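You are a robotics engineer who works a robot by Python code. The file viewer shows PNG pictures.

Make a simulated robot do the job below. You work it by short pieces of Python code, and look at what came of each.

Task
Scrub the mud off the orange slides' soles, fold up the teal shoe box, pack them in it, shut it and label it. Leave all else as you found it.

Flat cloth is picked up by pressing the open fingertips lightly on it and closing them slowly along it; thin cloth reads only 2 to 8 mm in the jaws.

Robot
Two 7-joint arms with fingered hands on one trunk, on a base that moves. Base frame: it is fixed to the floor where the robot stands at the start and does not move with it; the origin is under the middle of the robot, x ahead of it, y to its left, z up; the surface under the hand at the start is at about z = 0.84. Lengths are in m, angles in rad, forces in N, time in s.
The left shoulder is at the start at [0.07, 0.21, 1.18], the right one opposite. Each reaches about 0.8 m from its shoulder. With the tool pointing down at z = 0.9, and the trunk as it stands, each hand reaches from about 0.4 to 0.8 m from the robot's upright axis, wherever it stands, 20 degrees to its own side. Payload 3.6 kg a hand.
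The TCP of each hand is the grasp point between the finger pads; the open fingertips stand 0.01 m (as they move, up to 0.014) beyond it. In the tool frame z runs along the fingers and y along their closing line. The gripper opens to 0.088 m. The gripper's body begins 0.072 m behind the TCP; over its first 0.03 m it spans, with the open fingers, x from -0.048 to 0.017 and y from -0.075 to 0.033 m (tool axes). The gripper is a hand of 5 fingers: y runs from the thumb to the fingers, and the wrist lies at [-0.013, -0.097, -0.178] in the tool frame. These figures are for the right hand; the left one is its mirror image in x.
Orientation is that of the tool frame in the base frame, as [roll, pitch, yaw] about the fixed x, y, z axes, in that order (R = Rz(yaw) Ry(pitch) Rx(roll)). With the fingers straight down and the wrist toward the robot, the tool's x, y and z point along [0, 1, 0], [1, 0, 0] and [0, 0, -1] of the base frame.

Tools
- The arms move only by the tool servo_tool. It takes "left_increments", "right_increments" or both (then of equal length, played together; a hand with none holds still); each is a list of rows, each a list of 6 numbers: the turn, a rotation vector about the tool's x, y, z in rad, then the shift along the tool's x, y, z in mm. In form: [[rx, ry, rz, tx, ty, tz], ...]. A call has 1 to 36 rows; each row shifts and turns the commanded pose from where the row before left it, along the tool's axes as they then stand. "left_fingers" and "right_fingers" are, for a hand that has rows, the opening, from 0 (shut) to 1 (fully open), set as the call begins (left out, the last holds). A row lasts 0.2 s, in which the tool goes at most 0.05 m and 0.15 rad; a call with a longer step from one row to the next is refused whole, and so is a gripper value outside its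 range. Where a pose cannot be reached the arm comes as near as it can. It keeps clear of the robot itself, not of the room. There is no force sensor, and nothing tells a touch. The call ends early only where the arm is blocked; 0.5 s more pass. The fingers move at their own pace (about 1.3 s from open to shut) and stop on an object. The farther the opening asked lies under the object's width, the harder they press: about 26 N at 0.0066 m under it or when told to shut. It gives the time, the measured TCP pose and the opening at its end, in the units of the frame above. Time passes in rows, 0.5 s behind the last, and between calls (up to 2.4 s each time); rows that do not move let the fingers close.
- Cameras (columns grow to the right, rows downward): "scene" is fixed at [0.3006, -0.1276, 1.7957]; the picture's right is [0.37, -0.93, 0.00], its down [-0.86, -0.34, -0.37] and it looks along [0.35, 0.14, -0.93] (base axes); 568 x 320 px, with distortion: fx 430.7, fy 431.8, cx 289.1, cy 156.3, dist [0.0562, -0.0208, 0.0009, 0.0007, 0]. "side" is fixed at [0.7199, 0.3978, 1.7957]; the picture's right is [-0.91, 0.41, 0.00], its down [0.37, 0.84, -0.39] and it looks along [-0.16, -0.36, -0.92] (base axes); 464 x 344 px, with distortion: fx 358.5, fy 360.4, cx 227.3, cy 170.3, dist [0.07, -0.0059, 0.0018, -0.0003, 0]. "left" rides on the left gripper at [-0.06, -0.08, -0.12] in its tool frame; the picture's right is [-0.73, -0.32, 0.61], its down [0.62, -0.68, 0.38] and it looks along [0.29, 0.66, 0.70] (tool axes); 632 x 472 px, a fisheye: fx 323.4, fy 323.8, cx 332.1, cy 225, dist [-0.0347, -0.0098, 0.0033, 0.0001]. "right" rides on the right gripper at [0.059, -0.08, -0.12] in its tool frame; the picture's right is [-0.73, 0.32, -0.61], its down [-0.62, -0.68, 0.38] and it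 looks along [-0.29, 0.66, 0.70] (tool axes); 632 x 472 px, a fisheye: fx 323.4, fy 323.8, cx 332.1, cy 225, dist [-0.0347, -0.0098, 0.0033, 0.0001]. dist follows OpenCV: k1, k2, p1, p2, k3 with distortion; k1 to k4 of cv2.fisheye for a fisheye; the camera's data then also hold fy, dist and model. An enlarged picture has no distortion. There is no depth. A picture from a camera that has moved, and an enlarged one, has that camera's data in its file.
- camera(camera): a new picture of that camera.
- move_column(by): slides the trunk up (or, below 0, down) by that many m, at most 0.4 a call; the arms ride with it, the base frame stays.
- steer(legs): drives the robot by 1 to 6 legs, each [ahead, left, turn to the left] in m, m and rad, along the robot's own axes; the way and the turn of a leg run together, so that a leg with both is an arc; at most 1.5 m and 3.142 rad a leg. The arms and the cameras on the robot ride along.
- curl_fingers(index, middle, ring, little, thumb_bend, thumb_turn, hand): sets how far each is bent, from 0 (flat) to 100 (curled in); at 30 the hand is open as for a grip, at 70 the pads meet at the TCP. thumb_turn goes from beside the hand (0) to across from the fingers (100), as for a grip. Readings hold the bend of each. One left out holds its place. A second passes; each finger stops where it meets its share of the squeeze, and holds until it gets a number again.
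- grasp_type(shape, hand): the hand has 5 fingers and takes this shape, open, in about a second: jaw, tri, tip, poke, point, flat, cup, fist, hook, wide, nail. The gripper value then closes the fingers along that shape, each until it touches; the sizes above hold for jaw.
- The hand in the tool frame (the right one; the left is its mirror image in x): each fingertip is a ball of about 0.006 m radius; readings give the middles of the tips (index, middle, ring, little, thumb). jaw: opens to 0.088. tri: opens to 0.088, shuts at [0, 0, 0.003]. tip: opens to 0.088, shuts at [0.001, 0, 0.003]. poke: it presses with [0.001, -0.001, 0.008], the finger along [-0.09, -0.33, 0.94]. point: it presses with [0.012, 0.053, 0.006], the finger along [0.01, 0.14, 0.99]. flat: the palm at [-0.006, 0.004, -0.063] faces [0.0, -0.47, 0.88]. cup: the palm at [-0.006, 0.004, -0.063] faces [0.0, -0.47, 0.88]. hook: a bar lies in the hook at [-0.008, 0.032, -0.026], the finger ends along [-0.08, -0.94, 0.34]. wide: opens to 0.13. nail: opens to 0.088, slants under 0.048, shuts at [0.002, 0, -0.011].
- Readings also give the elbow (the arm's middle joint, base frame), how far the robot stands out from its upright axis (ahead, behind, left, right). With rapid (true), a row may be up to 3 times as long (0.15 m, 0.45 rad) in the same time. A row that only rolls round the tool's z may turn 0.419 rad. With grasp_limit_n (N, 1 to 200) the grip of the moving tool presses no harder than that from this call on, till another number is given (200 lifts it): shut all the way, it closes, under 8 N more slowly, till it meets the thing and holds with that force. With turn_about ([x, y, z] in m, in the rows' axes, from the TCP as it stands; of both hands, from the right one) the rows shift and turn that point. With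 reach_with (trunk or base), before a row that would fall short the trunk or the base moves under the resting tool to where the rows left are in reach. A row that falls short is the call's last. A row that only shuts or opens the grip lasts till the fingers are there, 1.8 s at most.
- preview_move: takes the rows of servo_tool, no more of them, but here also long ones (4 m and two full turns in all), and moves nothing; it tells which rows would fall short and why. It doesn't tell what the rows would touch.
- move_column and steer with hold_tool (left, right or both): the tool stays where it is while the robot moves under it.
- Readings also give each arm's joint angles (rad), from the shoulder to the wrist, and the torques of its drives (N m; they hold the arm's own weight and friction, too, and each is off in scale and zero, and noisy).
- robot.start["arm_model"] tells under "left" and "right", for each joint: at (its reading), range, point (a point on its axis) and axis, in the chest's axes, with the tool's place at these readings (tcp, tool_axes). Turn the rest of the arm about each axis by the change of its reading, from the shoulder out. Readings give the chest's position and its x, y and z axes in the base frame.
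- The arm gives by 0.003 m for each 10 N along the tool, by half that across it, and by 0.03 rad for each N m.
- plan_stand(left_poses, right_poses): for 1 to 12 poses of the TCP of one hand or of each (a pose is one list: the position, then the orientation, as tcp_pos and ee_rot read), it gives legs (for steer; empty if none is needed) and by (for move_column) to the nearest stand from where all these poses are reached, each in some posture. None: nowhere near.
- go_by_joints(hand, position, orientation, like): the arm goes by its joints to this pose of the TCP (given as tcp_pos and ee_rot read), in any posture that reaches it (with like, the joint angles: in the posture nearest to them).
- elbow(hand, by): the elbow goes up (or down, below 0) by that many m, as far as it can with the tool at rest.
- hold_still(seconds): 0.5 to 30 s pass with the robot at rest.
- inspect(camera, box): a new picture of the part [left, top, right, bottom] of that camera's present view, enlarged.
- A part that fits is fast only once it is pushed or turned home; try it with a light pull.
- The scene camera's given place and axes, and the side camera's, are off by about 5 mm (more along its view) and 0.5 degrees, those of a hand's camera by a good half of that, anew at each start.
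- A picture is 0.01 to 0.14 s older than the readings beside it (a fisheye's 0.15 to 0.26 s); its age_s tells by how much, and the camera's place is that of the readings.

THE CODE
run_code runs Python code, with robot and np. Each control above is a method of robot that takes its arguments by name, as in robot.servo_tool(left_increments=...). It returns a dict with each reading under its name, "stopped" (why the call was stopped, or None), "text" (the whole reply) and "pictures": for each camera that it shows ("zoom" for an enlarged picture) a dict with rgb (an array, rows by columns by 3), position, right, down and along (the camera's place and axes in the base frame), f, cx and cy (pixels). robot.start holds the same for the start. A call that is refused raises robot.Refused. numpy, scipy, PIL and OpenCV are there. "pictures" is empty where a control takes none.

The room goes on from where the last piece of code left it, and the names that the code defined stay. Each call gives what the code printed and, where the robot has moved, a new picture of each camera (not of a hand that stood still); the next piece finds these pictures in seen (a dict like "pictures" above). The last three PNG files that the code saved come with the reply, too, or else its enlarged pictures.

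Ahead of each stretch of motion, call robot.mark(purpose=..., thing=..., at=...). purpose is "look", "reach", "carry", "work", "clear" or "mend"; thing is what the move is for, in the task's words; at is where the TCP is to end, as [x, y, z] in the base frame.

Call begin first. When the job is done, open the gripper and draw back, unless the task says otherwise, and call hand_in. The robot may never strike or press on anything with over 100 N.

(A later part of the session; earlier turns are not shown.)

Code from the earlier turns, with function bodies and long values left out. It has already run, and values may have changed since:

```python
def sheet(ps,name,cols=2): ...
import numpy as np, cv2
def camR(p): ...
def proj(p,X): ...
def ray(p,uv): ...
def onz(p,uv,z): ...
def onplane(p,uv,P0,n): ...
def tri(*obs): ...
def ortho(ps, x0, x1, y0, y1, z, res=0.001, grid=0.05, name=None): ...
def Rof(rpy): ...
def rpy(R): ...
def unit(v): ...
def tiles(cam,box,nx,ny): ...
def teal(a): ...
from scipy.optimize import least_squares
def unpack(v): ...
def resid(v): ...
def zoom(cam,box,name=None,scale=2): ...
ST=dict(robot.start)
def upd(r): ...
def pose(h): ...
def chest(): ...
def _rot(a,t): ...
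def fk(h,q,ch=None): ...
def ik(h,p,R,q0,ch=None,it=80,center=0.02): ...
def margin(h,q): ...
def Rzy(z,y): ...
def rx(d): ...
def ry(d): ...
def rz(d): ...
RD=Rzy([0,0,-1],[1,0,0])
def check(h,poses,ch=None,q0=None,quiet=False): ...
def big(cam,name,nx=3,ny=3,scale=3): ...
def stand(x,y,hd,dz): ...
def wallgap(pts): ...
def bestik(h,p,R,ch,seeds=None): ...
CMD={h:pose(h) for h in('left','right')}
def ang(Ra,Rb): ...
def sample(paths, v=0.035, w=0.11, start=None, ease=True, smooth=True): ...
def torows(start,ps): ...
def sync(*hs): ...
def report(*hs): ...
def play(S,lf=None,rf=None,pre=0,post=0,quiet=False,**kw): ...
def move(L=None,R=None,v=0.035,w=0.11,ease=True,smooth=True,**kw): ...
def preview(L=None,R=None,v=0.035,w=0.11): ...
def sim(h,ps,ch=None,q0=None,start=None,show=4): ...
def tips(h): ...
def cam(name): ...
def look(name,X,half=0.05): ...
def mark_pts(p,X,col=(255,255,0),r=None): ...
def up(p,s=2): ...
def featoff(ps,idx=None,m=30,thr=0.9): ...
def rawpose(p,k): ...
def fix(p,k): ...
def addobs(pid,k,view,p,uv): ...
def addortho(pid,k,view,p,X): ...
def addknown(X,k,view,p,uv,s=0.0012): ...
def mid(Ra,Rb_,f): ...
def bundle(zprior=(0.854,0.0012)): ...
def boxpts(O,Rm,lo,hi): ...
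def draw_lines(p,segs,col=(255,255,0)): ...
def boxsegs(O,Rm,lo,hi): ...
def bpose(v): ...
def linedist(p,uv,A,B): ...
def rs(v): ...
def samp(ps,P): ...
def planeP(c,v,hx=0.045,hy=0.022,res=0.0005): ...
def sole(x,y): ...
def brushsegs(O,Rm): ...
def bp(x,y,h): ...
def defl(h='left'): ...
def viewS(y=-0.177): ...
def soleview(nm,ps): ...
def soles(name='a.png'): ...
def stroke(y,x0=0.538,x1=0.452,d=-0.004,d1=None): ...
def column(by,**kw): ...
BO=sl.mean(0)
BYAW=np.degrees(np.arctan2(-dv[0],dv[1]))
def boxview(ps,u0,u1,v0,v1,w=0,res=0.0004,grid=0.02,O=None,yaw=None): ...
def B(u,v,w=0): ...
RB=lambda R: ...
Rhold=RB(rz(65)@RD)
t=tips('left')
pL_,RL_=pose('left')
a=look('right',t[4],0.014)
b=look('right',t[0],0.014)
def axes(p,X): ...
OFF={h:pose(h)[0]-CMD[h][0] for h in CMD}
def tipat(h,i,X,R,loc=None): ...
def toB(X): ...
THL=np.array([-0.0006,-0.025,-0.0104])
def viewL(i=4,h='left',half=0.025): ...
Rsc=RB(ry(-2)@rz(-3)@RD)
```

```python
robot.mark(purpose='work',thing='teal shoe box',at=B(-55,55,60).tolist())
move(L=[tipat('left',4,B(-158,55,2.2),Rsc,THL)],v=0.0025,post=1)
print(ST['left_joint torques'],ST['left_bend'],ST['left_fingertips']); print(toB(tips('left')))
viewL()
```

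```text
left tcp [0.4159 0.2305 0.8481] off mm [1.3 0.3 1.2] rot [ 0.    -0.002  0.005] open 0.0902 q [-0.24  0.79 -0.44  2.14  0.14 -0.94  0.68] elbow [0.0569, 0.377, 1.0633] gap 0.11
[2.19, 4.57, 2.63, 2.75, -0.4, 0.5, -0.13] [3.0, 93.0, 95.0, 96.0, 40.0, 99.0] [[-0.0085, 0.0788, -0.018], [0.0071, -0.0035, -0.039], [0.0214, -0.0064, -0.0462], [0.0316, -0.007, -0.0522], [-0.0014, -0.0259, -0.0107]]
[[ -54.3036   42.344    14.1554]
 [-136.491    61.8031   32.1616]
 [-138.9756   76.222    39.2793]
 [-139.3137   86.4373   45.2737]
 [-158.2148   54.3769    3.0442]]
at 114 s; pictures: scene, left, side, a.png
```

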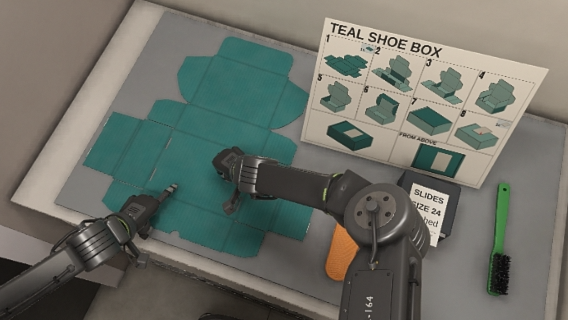

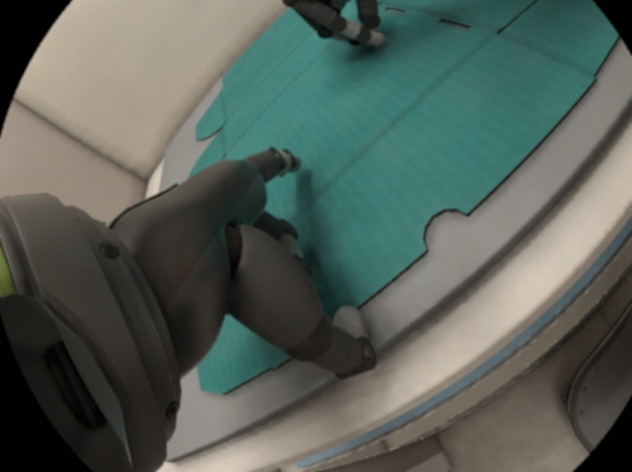

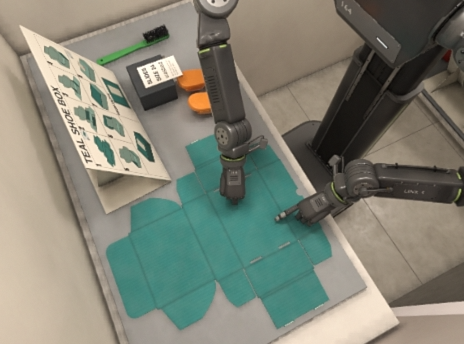

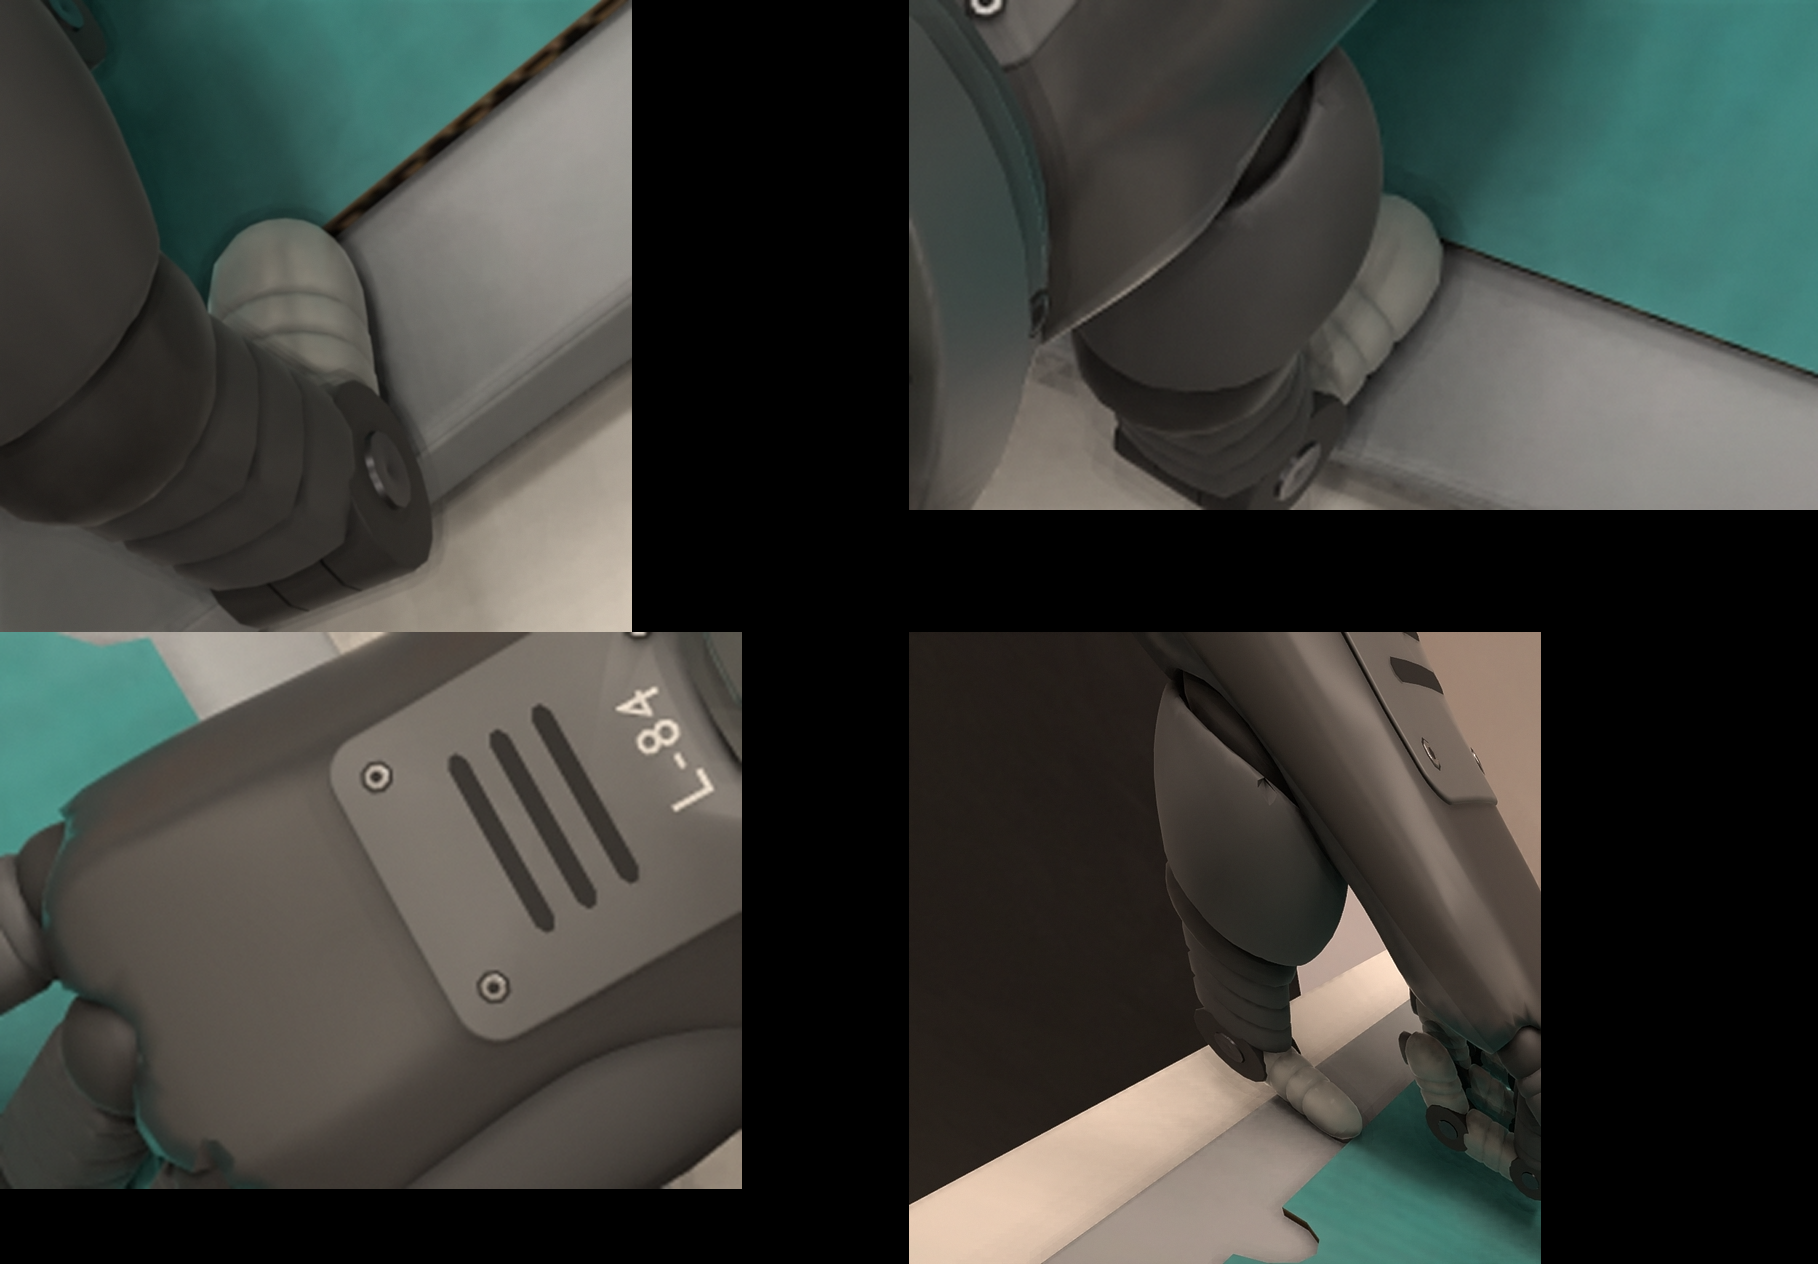

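```python
def force(h,t0):
    q=np.array(ST[h+'_joint angles']); P,R,pts,axs=fk(h,q); J=np.cross(axs,P-pts)
    return np.round(-np.linalg.lstsq(J[:4],(np.array(ST[h+'_joint torques'])-t0)[:4],rcond=None)[0],1)
t0=np.array(ST['left_joint torques'])
move(L=[tipat('left',4,B(-155,55,2.0),Rsc,THL)],v=0.0025,post=1)
print(ST['left_joint torques'],force('left',t0),ST['left_bend'],ST['left_fingertips'][4]); print(toB(tips('left'))[4])
viewL(half=0.018)
```

```text
left tcp [0.4171 0.2305 0.8494] off mm [-0.5  0.2  2.7] rot [ 0.    -0.001  0.001] open 0.0913 q [-0.22  0.79 -0.44  2.13  0.15 -0.94  0.67] elbow [0.0577, 0.3786, 1.0644] gap 0.11
[2.76, 3.51, 2.41, 2.23, -0.48, 0.78, -0.06] [-4.9  1.9  4.5] [3.0, 93.0, 95.0, 96.0, 39.0, 99.0] [-0.0011, -0.0274, -0.0109]
[-158.4955   54.8059    4.5175]
at 115 s; pictures: scene, side, a.png
```

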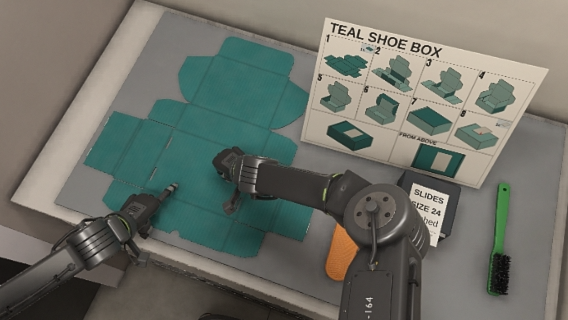

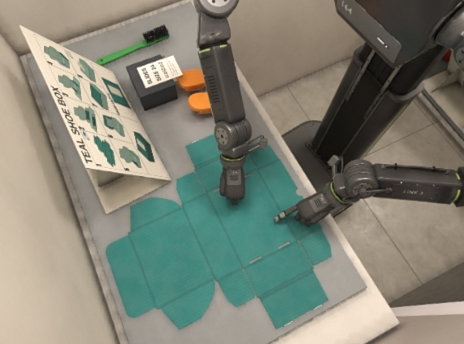

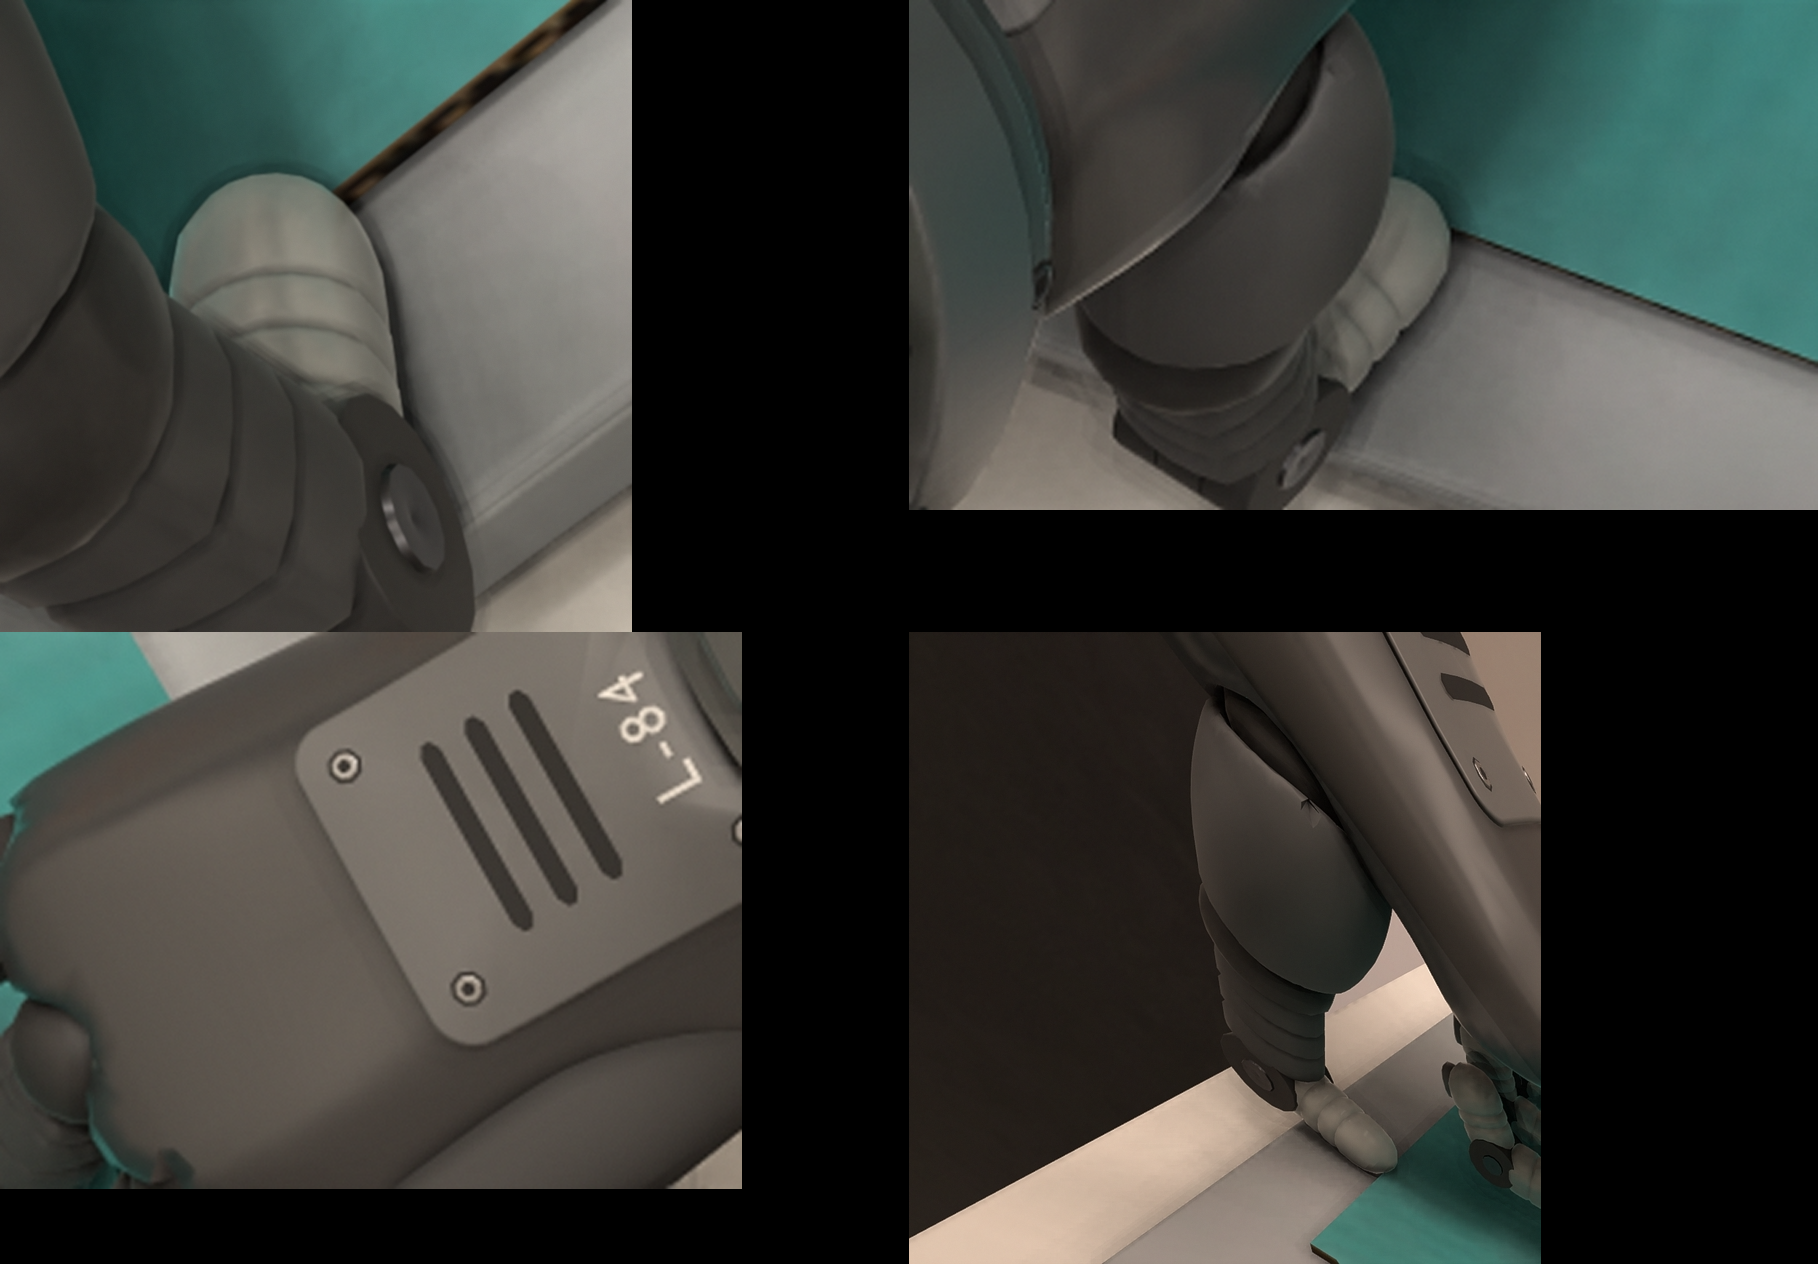

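```python
def arcF(a,pre=3.2,off=(-5.3,2.4),v=55):
    a=np.radians(a); r=74-pre
    return B(-79-r*np.cos(a)+off[0],v,r*np.sin(a)+off[1])
play({'left':[tipat('left',4,arcF(a),Rsc,THL) for a in(1,3,6,9,12)]},post=1)
print(ST['left_joint torques'],force('left',t0),ST['left_bend'],ST['left_fingertips'][4]); print(toB(tips('left'))[4])
viewL(half=0.03)
```

```text
left tcp [0.4198 0.2308 0.862 ] off mm [0.8 0.4 0.2] rot [ 0.002 -0.002  0.002] open 0.0894 q [-0.22  0.8  -0.44  2.17  0.17 -0.98  0.68] elbow [0.0607, 0.3778, 1.0687] gap 0.13
[2.53, 4.64, 2.92, 4.74, -0.25, 0.38, -0.07] [ 3.8  0.5 -6.5] [3.0, 93.0, 95.0, 96.0, 40.0, 100.0] [-0.0009, -0.0257, -0.0103]
[-154.0675   55.0572   16.5509]
at 117 s; pictures: scene, left, side, a.png
```

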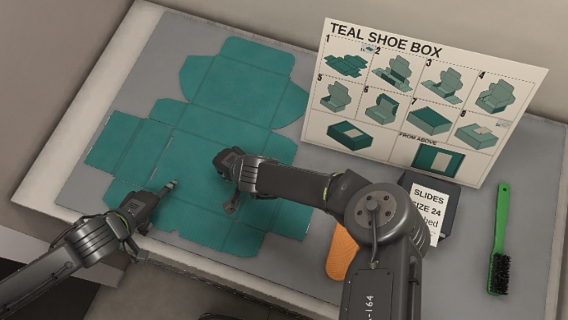

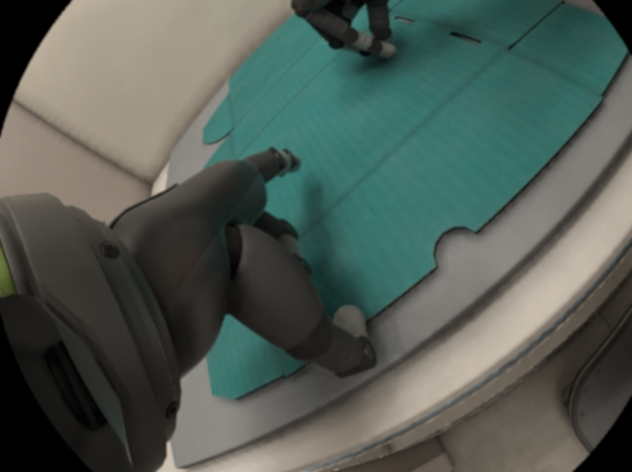

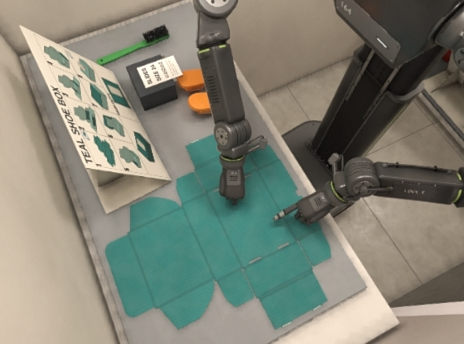

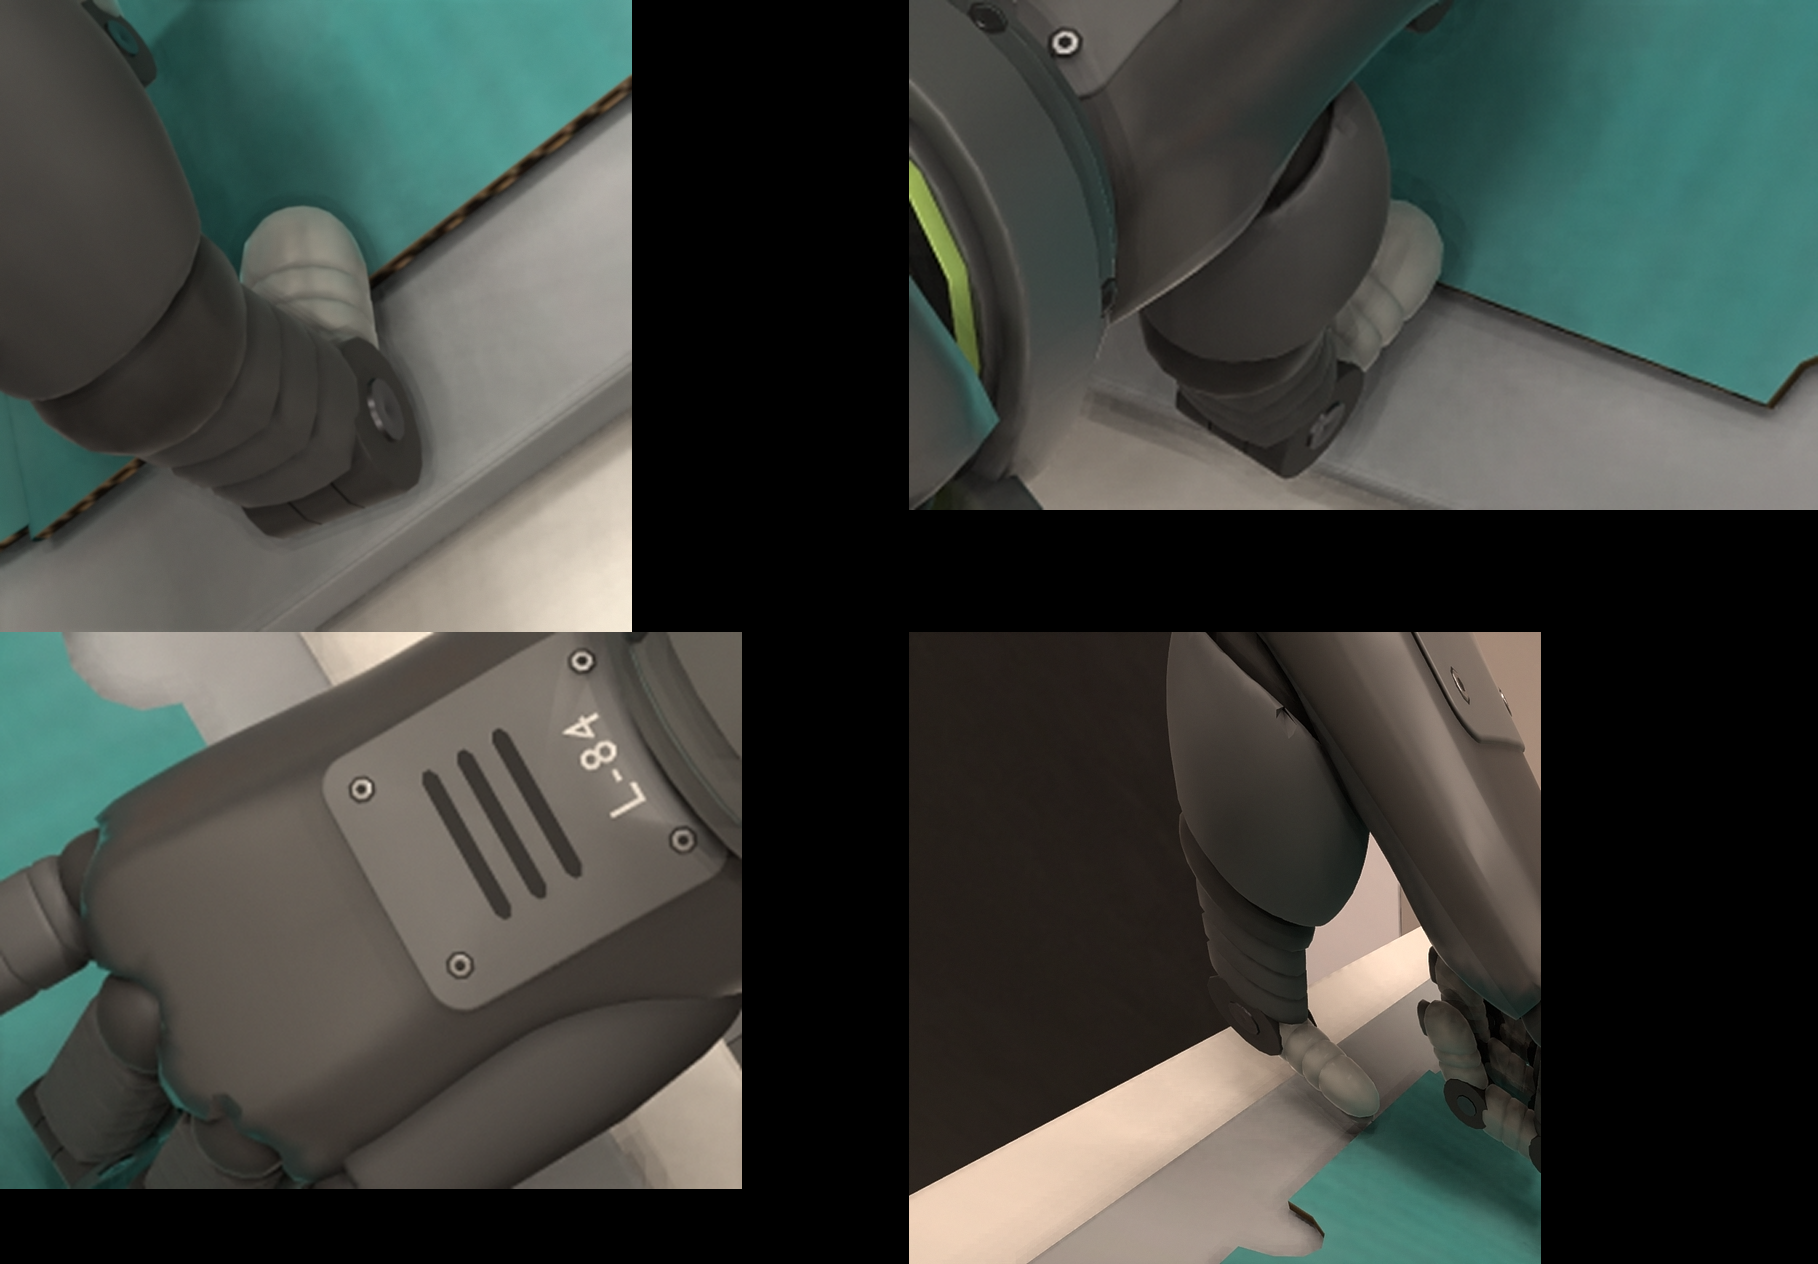

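```python
lib4=r'''
# panels: name -> (parent, hinge point, hinge axis (folding up is positive), outline in flat coords, mm)
PAN={}
PAN['base']=(None,None,None,[(-79,-113),(-79,113),(80,113),(80,-113)])
nt=[(-153+11*np.sin(t),11*np.cos(t)) for t in np.linspace(0,np.pi,7)]
PAN['F']=('base',(-79,0),(0,1),[(-79,110.5),(-153,110.5)]+nt+[(-153,-110.5),(-79,-110.5)])
PAN['K']=('base',(80,0),(0,-1),[(80,110.5),(155,110.5),(155,-110.5),(80,-110.5)])
PAN['D']=('K',(155,0),(0,-1),[(155,102.5),(310,102.5),(310,-102.5),(155,-102.5)])
PAN['T']=('D',(310,0),(0,-1),[(310,98),(357,98),(368,95),(376,87),(379,76),(379,-76),(376,-87),(368,-95),(357,-98),(310,-98)])
for s,n_ in((1,'l'),(-1,'r')):
    m=lambda L:[(a,s*b) for a,b in L]
    PAN['fe'+n_]=('F',(0,s*110.4),(s,0),m([(-82,110.4),(-151,110.4),(-148,160),(-136,185),(-86,185),(-82,181)]))
    PAN['ke'+n_]=('K',(0,s*110.4),(s,0),m([(83,110.4),(152.5,110.4),(149,160),(137,185),(87,185),(83,181)]))
    PAN['df'+n_]=('D',(0,s*102.4),(s,0),m([(158,102.4),(160,115),(168,130),(181,142),(199,155),(223,168.5),(280,168.5),(303,102.4)]))
    PAN['O'+n_]=('base',(0,s*113),(s,0),m([(-80,113),(-80,189),(81,189),(81,113)]))
    PAN['S'+n_]=('O'+n_,(0,s*189),(s,0),m([(-76,189),(-76,195.3),(77,195.3),(77,189)]))
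    PAN['I'+n_]=('S'+n_,(0,s*195.3),(s,0),m([(-76,195.3),(-73,268.3),(-56,268.3),(-54,271),(-30,271),(-28,268.3),(29,268.3),(31,271),(55,271),(57,268.3),(74,268.3),(77,195.3)]))
ANG={k:0. for k in PAN if k!='base'}
def frames(A=None):
    A=dict(ANG,**(A or {})); T={'base':(np.eye(3),np.zeros(3))}
    for k,(par,hp,ax,_) in PAN.items():
        if par is None: continue
        R0_,t0_=T[par]; Ri=_rot(np.array([ax[0],ax[1],0.]),np.radians(A[k])); h=np.array([hp[0],hp[1],-0.0])
        T[k]=(R0_@Ri,t0_+R0_@(h-Ri@h))
    return T
def PP(k,u,v,w=0,A=None):
    R_,t_=frames(A)[k]; return B(*(R_@np.array([u,v,w],float)+t_))
def outlines(A=None,O=None,yaw=None):
    T=frames(A); O=BO if O is None else O; Rz_=rz(BYAW if yaw is None else yaw); out={}
    for k,(par,hp,ax,ol) in PAN.items():
        P=np.array([[a,b,0.] for a,b in ol]); out[k]=(P@T[k][0].T+T[k][1])/1000@Rz_.T+O
    return out
def overlay(p,A=None,only=None,col=(255,255,0)):
    segs=[]
    for k,P in outlines(A).items():
        if only is None or k in only: segs+=[(P[i],P[(i+1)%len(P)]) for i in range(len(P))]
    for s in(1,-1):
        for a,b in((-58,-26),(26,58)):
            c=[B(a,s*105),B(b,s*105),B(b,s*109.5),B(a,s*109.5)]; segs+=[(c[i],c[(i+1)%4]) for i in range(4)]
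    return draw_lines(p,segs,col)
def mosaic(name,X,half,nx=2,ny=2,W=1000):
    p=cam(name); uv=proj(p,np.asarray(X,float)); d=np.linalg.norm(X-p['position']); hp=half/d*p['f']; h,w=p['rgb'].shape[:2]
    box=[max(0,uv[0]-hp),max(0,uv[1]-hp),min(w,uv[0]+hp),min(h,uv[1]+hp)]; ts=tiles(name,box,nx,ny)
    al=unit(X-p['position']); rt=unit(np.cross(p['down'],al)); dn=np.cross(al,rt)
    q=dict(position=p['position'],right=rt,down=dn,along=al,f=W/2/(half/d),cx=W/2,cy=W/2,fixed=True,cam=name)
    U,V=np.meshgrid(np.arange(W),np.arange(W)); D=np.stack([(U-q['cx'])/q['f'],(V-q['cy'])/q['f'],np.ones_like(U,float)],-1)@camR(q)+q['position']
    q['rgb']=np.nan_to_num(samp([p]+ts,D)).astype(np.uint8); return q
def views(X=None,half=0.2,W=900,A=None,ov=True,name='a.png',cams_=('scene','side')):
    X=B(40,0,30) if X is None else X
    V=[mosaic(c,X,half,W=W) for c in cams_]; sheet([overlay(p,A) if ov else p for p in V],name); return V
'''
open('lib4.py','w').write(lib4); exec(lib4)
V=views(B(100,0,0),0.32)
```

```text
at 117 s; pictures: a.png
```

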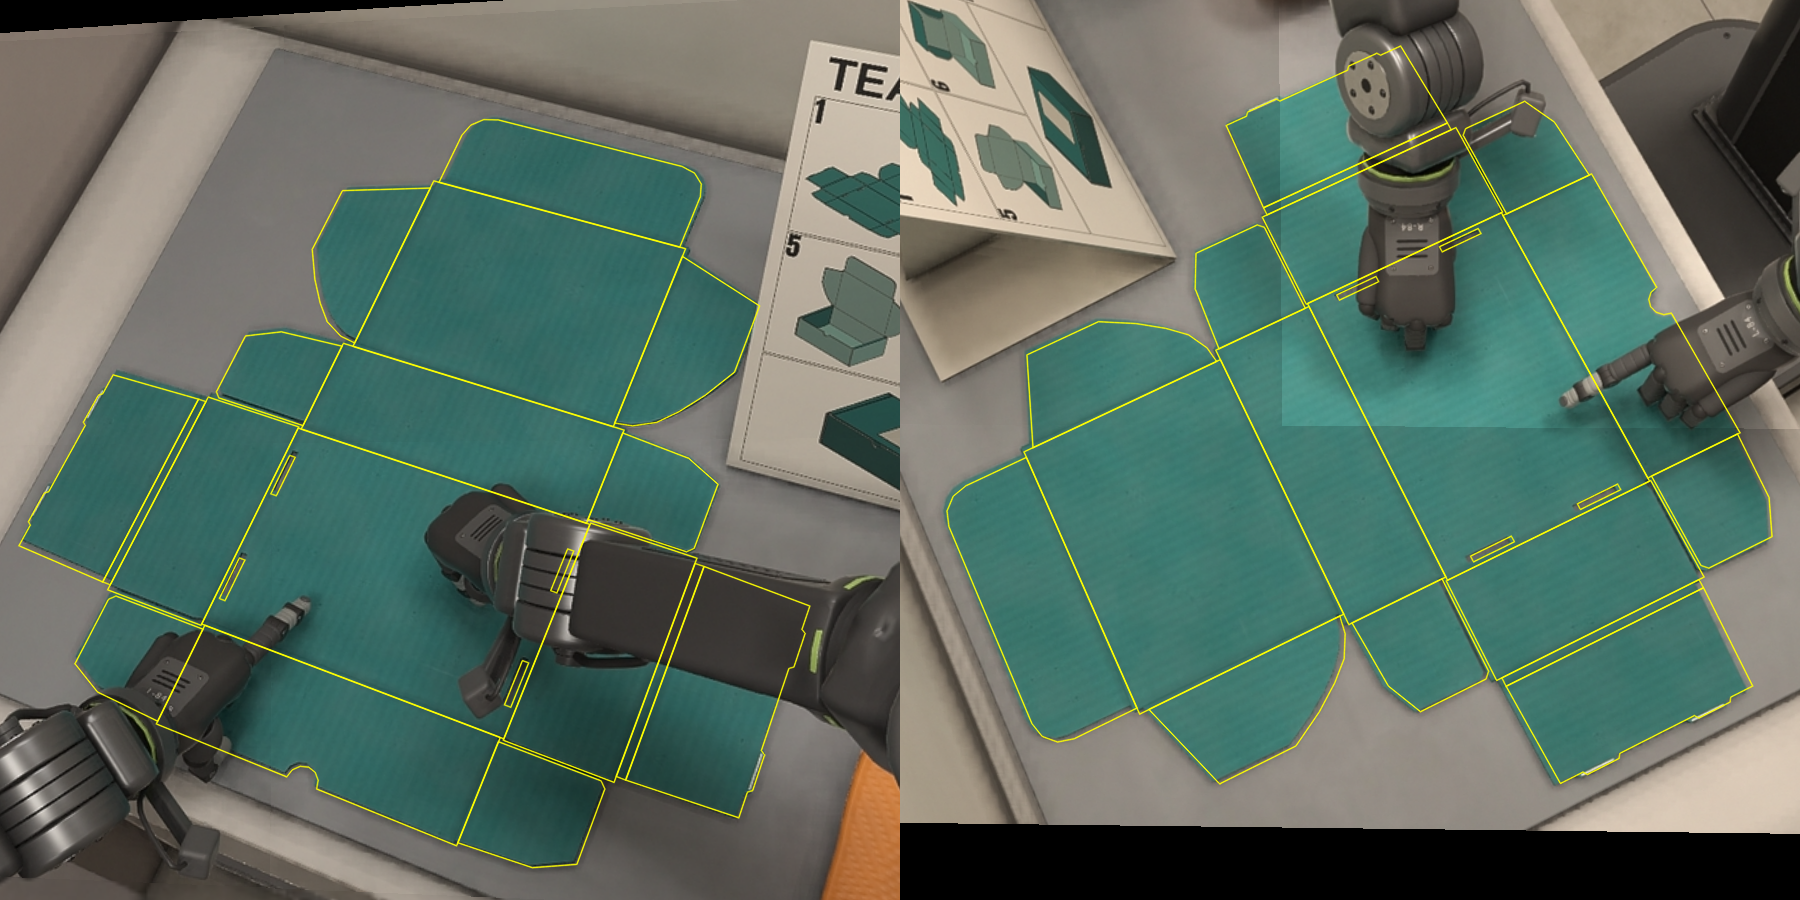

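```python
lib5=r'''
from matplotlib.path import Path as _Path
'''
lib5=r'''
def tealness(a):
    a=a.astype(np.float32); return np.clip((a[...,1]-a[...,0])/(a[...,1]+a[...,0]+12)*5,0,1)
def edge_samples(step=6):
    out=[]
    for k,(par,hp,ax,ol) in PAN.items():
        ol=np.array(ol,float); c=ol.mean(0)
        for i in range(len(ol)):
            a,b=ol[i],ol[(i+1)%len(ol)]; L=np.linalg.norm(b-a)
            if L<5: continue
            m=(a+b)/2; t=(b-a)/L; nn=np.array([t[1],-t[0]])
            if cv2.pointPolygonTest(ol.astype(np.float32),tuple(m+nn*0.5),False)>0: nn=-nn
            hinge=any(k2!=k and (PAN[k2][0]==k or par==k2) and cv2.pointPolygonTest(np.array(PAN[k2][3],np.float32),tuple(m+nn*0.7),False)>=0 for k2 in PAN)
            for s in np.arange(min(3,L/2),L-2,step): out.append((k,a+t*s,t,nn,hinge))
    for s in(1,-1):
        for a,b in((-58,-26),(26,58)):
            for u in np.arange(a+4,b-2,6):
                out.append(('base',np.array([u,s*105.]),np.array([1.,0]),np.array([0,s*1.]),False)); out.append(('base',np.array([u,s*109.5]),np.array([1.,0]),np.array([0,-s*1.]),False))
            out.append(('base',np.array([a,s*107.2]),np.array([0,1.]),np.array([1.,0]),False)); out.append(('base',np.array([b,s*107.2]),np.array([0,1.]),np.array([-1.,0]),False))
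    return out
ES=edge_samples(); ESK=np.array([e[0] for e in ES]); ESP=np.array([[*e[1],0] for e in ES]); EST=np.array([[*e[2],0] for e in ES]); ESN=np.array([[*e[3],0] for e in ES]); ESH=np.array([e[4] for e in ES])
def espts(A,O,yaw,P=ESP):
    T=frames(A); out=np.zeros_like(P)
    for k in PAN:
        m=ESK==k; out[m]=P[m]@T[k][0].T+T[k][1]
    return out/1000@rz(yaw).T+O
def visible(X,c,A,O,yaw):
    T=frames(A); Xb=(X-O)@rz(yaw)*1000; cb=(c-O)@rz(yaw)*1000; vis=np.ones(len(X),bool)
    for k,(par,hp,ax,ol) in PAN.items():
        R_,t_=T[k]; x=(Xb-t_)@R_; cc=(cb-t_)@R_
        s=x[:,2]/(x[:,2]-cc[2]+1e-12); d=np.linalg.norm(cc-x,axis=1)*s; h=x+(cc-x)*s[:,None]; olf=np.array(ol,np.float32)
        for j in np.nonzero((d>3)&(s<1)&(ESK!=k))[0]:
            if cv2.pointPolygonTest(olf,(float(h[j,0]),float(h[j,1])),True)>-1.5: vis[j]=False
    return vis
def fitbox(V,free=(),posefree=True,rng=(10,5,3),only=None,apply=True,prior=15):
    global BO,BYAW
    free=list(free); v=np.r_[0,0,0,[ANG[k] for k in free]].astype(float); v0=v.copy()
    un=lambda v:(dict(zip(free,v[3:])),BO+[v[0]/1000,v[1]/1000,0],BYAW+v[2])
    TI=[cv2.GaussianBlur(tealness(p['rgb']),(0,0),0.8) for p in V]; LI=[cv2.GaussianBlur(p['rgb'][...,1].astype(np.float32),(0,0),0.8) for p in V]
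    for r_ in rng:
        A,O,yaw=un(v); X=espts(A,O,yaw); Xt=espts(A,O,yaw,ESP+EST); Xn=espts(A,O,yaw,ESP+ESN); M=[]
        for p,ti,li in zip(V,TI,LI):
            u=proj(p,X); t=proj(p,Xt)-u; tn=np.linalg.norm(t,axis=1); t/=tn[:,None]+1e-9; nn=np.stack([t[:,1],-t[:,0]],1)
            sg=np.sum((proj(p,Xn)-u)*nn,1); nn*=np.sign(sg)[:,None]; sc=p['f']/np.maximum((X-p['position'])@p['along'],0.02)/1000
            h,w=ti.shape; ok=visible(X,p['position'],A,O,yaw)&~ESH&(u[:,0]>8)&(u[:,0]<w-8)&(u[:,1]>8)&(u[:,1]<h-8)&(np.abs(sg)>0.15*sc)
            if only is not None: ok&=np.isin(ESK,only)
            idx=np.nonzero(ok)[0]
            if not len(idx): continue
            ds=np.arange(-r_,r_+.01,0.2); G=u[idx,None,:]+nn[idx,None,:]*(ds[None,:,None]*sc[idx,None,None]); dl=nn[idx,None,:]*np.maximum(0.7*sc[idx,None,None],1.5)
            sm=lambda im,G:cv2.remap(im,G[...,0].astype(np.float32),G[...,1].astype(np.float32),cv2.INTER_LINEAR)
            ai,ao=sm(ti,G-dl),sm(ti,G+dl); li_,lo_=sm(li,G-dl),sm(li,G+dl)
            g=((ai-ao).clip(0)+1.2*np.abs(li_-lo_)/(li_+lo_+10))*(ai>0.45)*(1-0.3*np.abs(ds)/r_)
            j=g.argmax(1); gm=g.max(1); keep=gm>0.12
            M.append((p,idx[keep],G[np.arange(len(idx)),j][keep],nn[idx[keep]],sc[idx[keep]]))
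        def rs_(v):
            X=espts(*un(v)); e=[np.sum((proj(p,X[i])-g)*n_,1)/s for p,i,g,n_,s in M]
            return np.concatenate(e+[(v[:3]-v0[:3])*(0.05 if posefree else 1000),(v[3:]-v0[3:])/prior])
        s=least_squares(rs_,v,loss='cauchy',f_scale=max(0.6,r_/6)); v=s.x
    e=np.abs(s.fun[:-len(v)]); ks=np.concatenate([ESK[i] for p,i,g,n_,s_ in M])
    A,O,yaw=un(v); print('fit shift',np.round(v[:3],2),{k:(round(float(a),1),'%d/%d'%((e[ks==k]<1).sum(),(ks==k).sum())) for k,a in A.items()},'inl %d/%d'%((e<1).sum(),len(e)))
    if apply: BO=O; BYAW=yaw; ANG.update(A)
'''
open('lib5.py','w').write(lib5); exec(lib5)
VL=look('left',B(-140,10,0),0.08); VR=look('right',B(-110,-40,0),0.08)
fitbox(V+[VL,VR],free=['F','fel','fer']); print(BO,BYAW)
sheet([overlay(p) for p in(VL,VR)],'a.png')
```

```text
fit shift [ 1.86  0.08 -0.57] {'F': (2.7, '86/120'), 'fel': (0.1, '63/67'), 'fer': (-0.5, '71/72')} inl 988/1176
[0.5519 0.1818 0.8548] 1.9138190068148213
at 117 s; pictures: a.png
```

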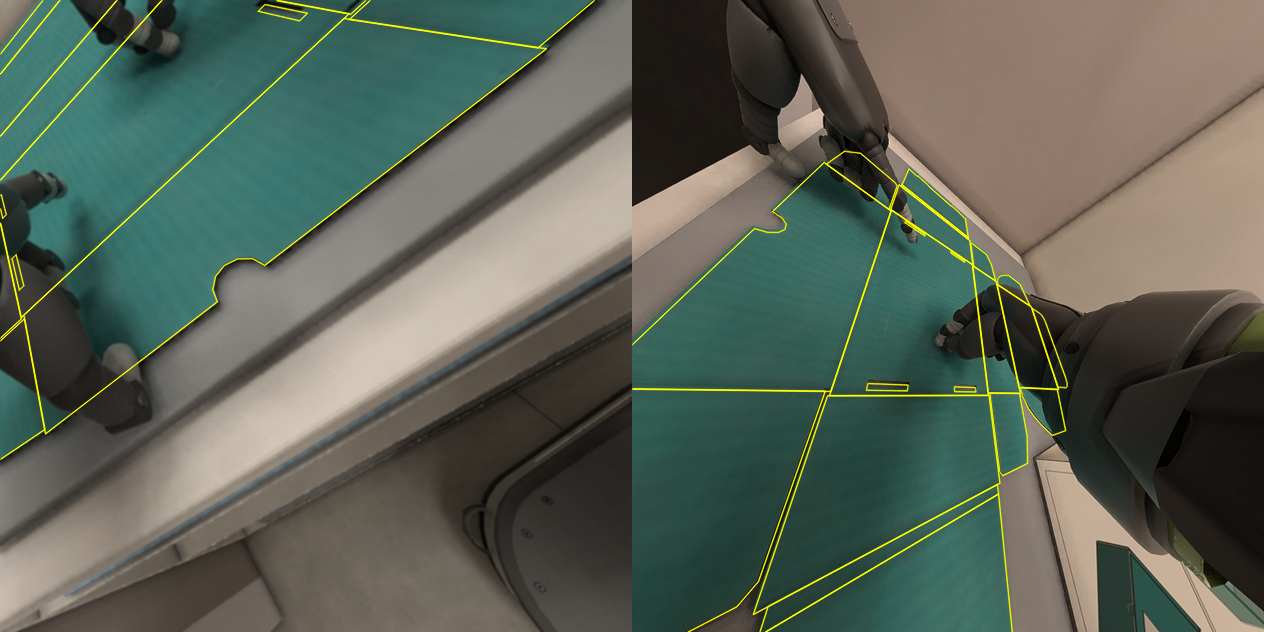

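```python
THL=np.array([-0.001,-0.0255,-0.0105]); OFF['left']=np.array([0.0008,0.0002,0.0003])
def polF(ph,r,v=55): a=np.radians(ph); return B(-79-r*np.cos(a),v,r*np.sin(a))
pr,Rr=CMD['right']
move(L=[tipat('left',4,B(-162,55,13),Rsc,THL),tipat('left',4,B(-162.5,55,2.6),Rsc,THL)],R=[(pr+[0,0,-0.001],Rr),(pr+[0,0,-0.002],Rr)],v=0.006,quiet=True)
t0=np.array(ST['left_joint torques']); print(toB(tips('left'))[4])
play({'left':[tipat('left',4,X,Rsc,THL) for X in [B(-160,55,2.6),B(-157.8,55,2.8),polF(3.5,78.6),polF(6,78.4),polF(9,78.1),polF(13,77.7),polF(17,77.3),polF(21,77)]]},post=1)
print(force('left',t0),toB(tips('left'))[4])
ANG['F']=21; V=views(B(0,0,0),0.25,ov=False); VR=look('right',B(-110,-40,0),0.08); fitbox(V+[VR],free=['F','fel','fer'],rng=(16,8,4,3)); sheet([overlay(p) for p in V+[VR,look('left',tips('left')[4],0.04)]],'a.png')
```

```text
[-160.9751   54.6928    2.1013]
left tcp [0.4252 0.2328 0.8707] off mm [ 0.9  0.5 -1.8] rot [ 0.002 -0.005  0.001] open 0.0921 q [-0.2   0.81 -0.42  2.18  0.2  -1.    0.66] elbow [0.0659, 0.384, 1.0691] gap 0.13
[ 0.  -0.1 -9.1] [-153.7598   56.2656   24.2657]
fit shift [ 1.35  0.66 -0.65] {'F': (16.6, '56/89'), 'fel': (0.3, '61/73'), 'fer': (0.2, '69/69')} inl 751/936
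at 120 s; pictures: scene, left, side, a.png
```

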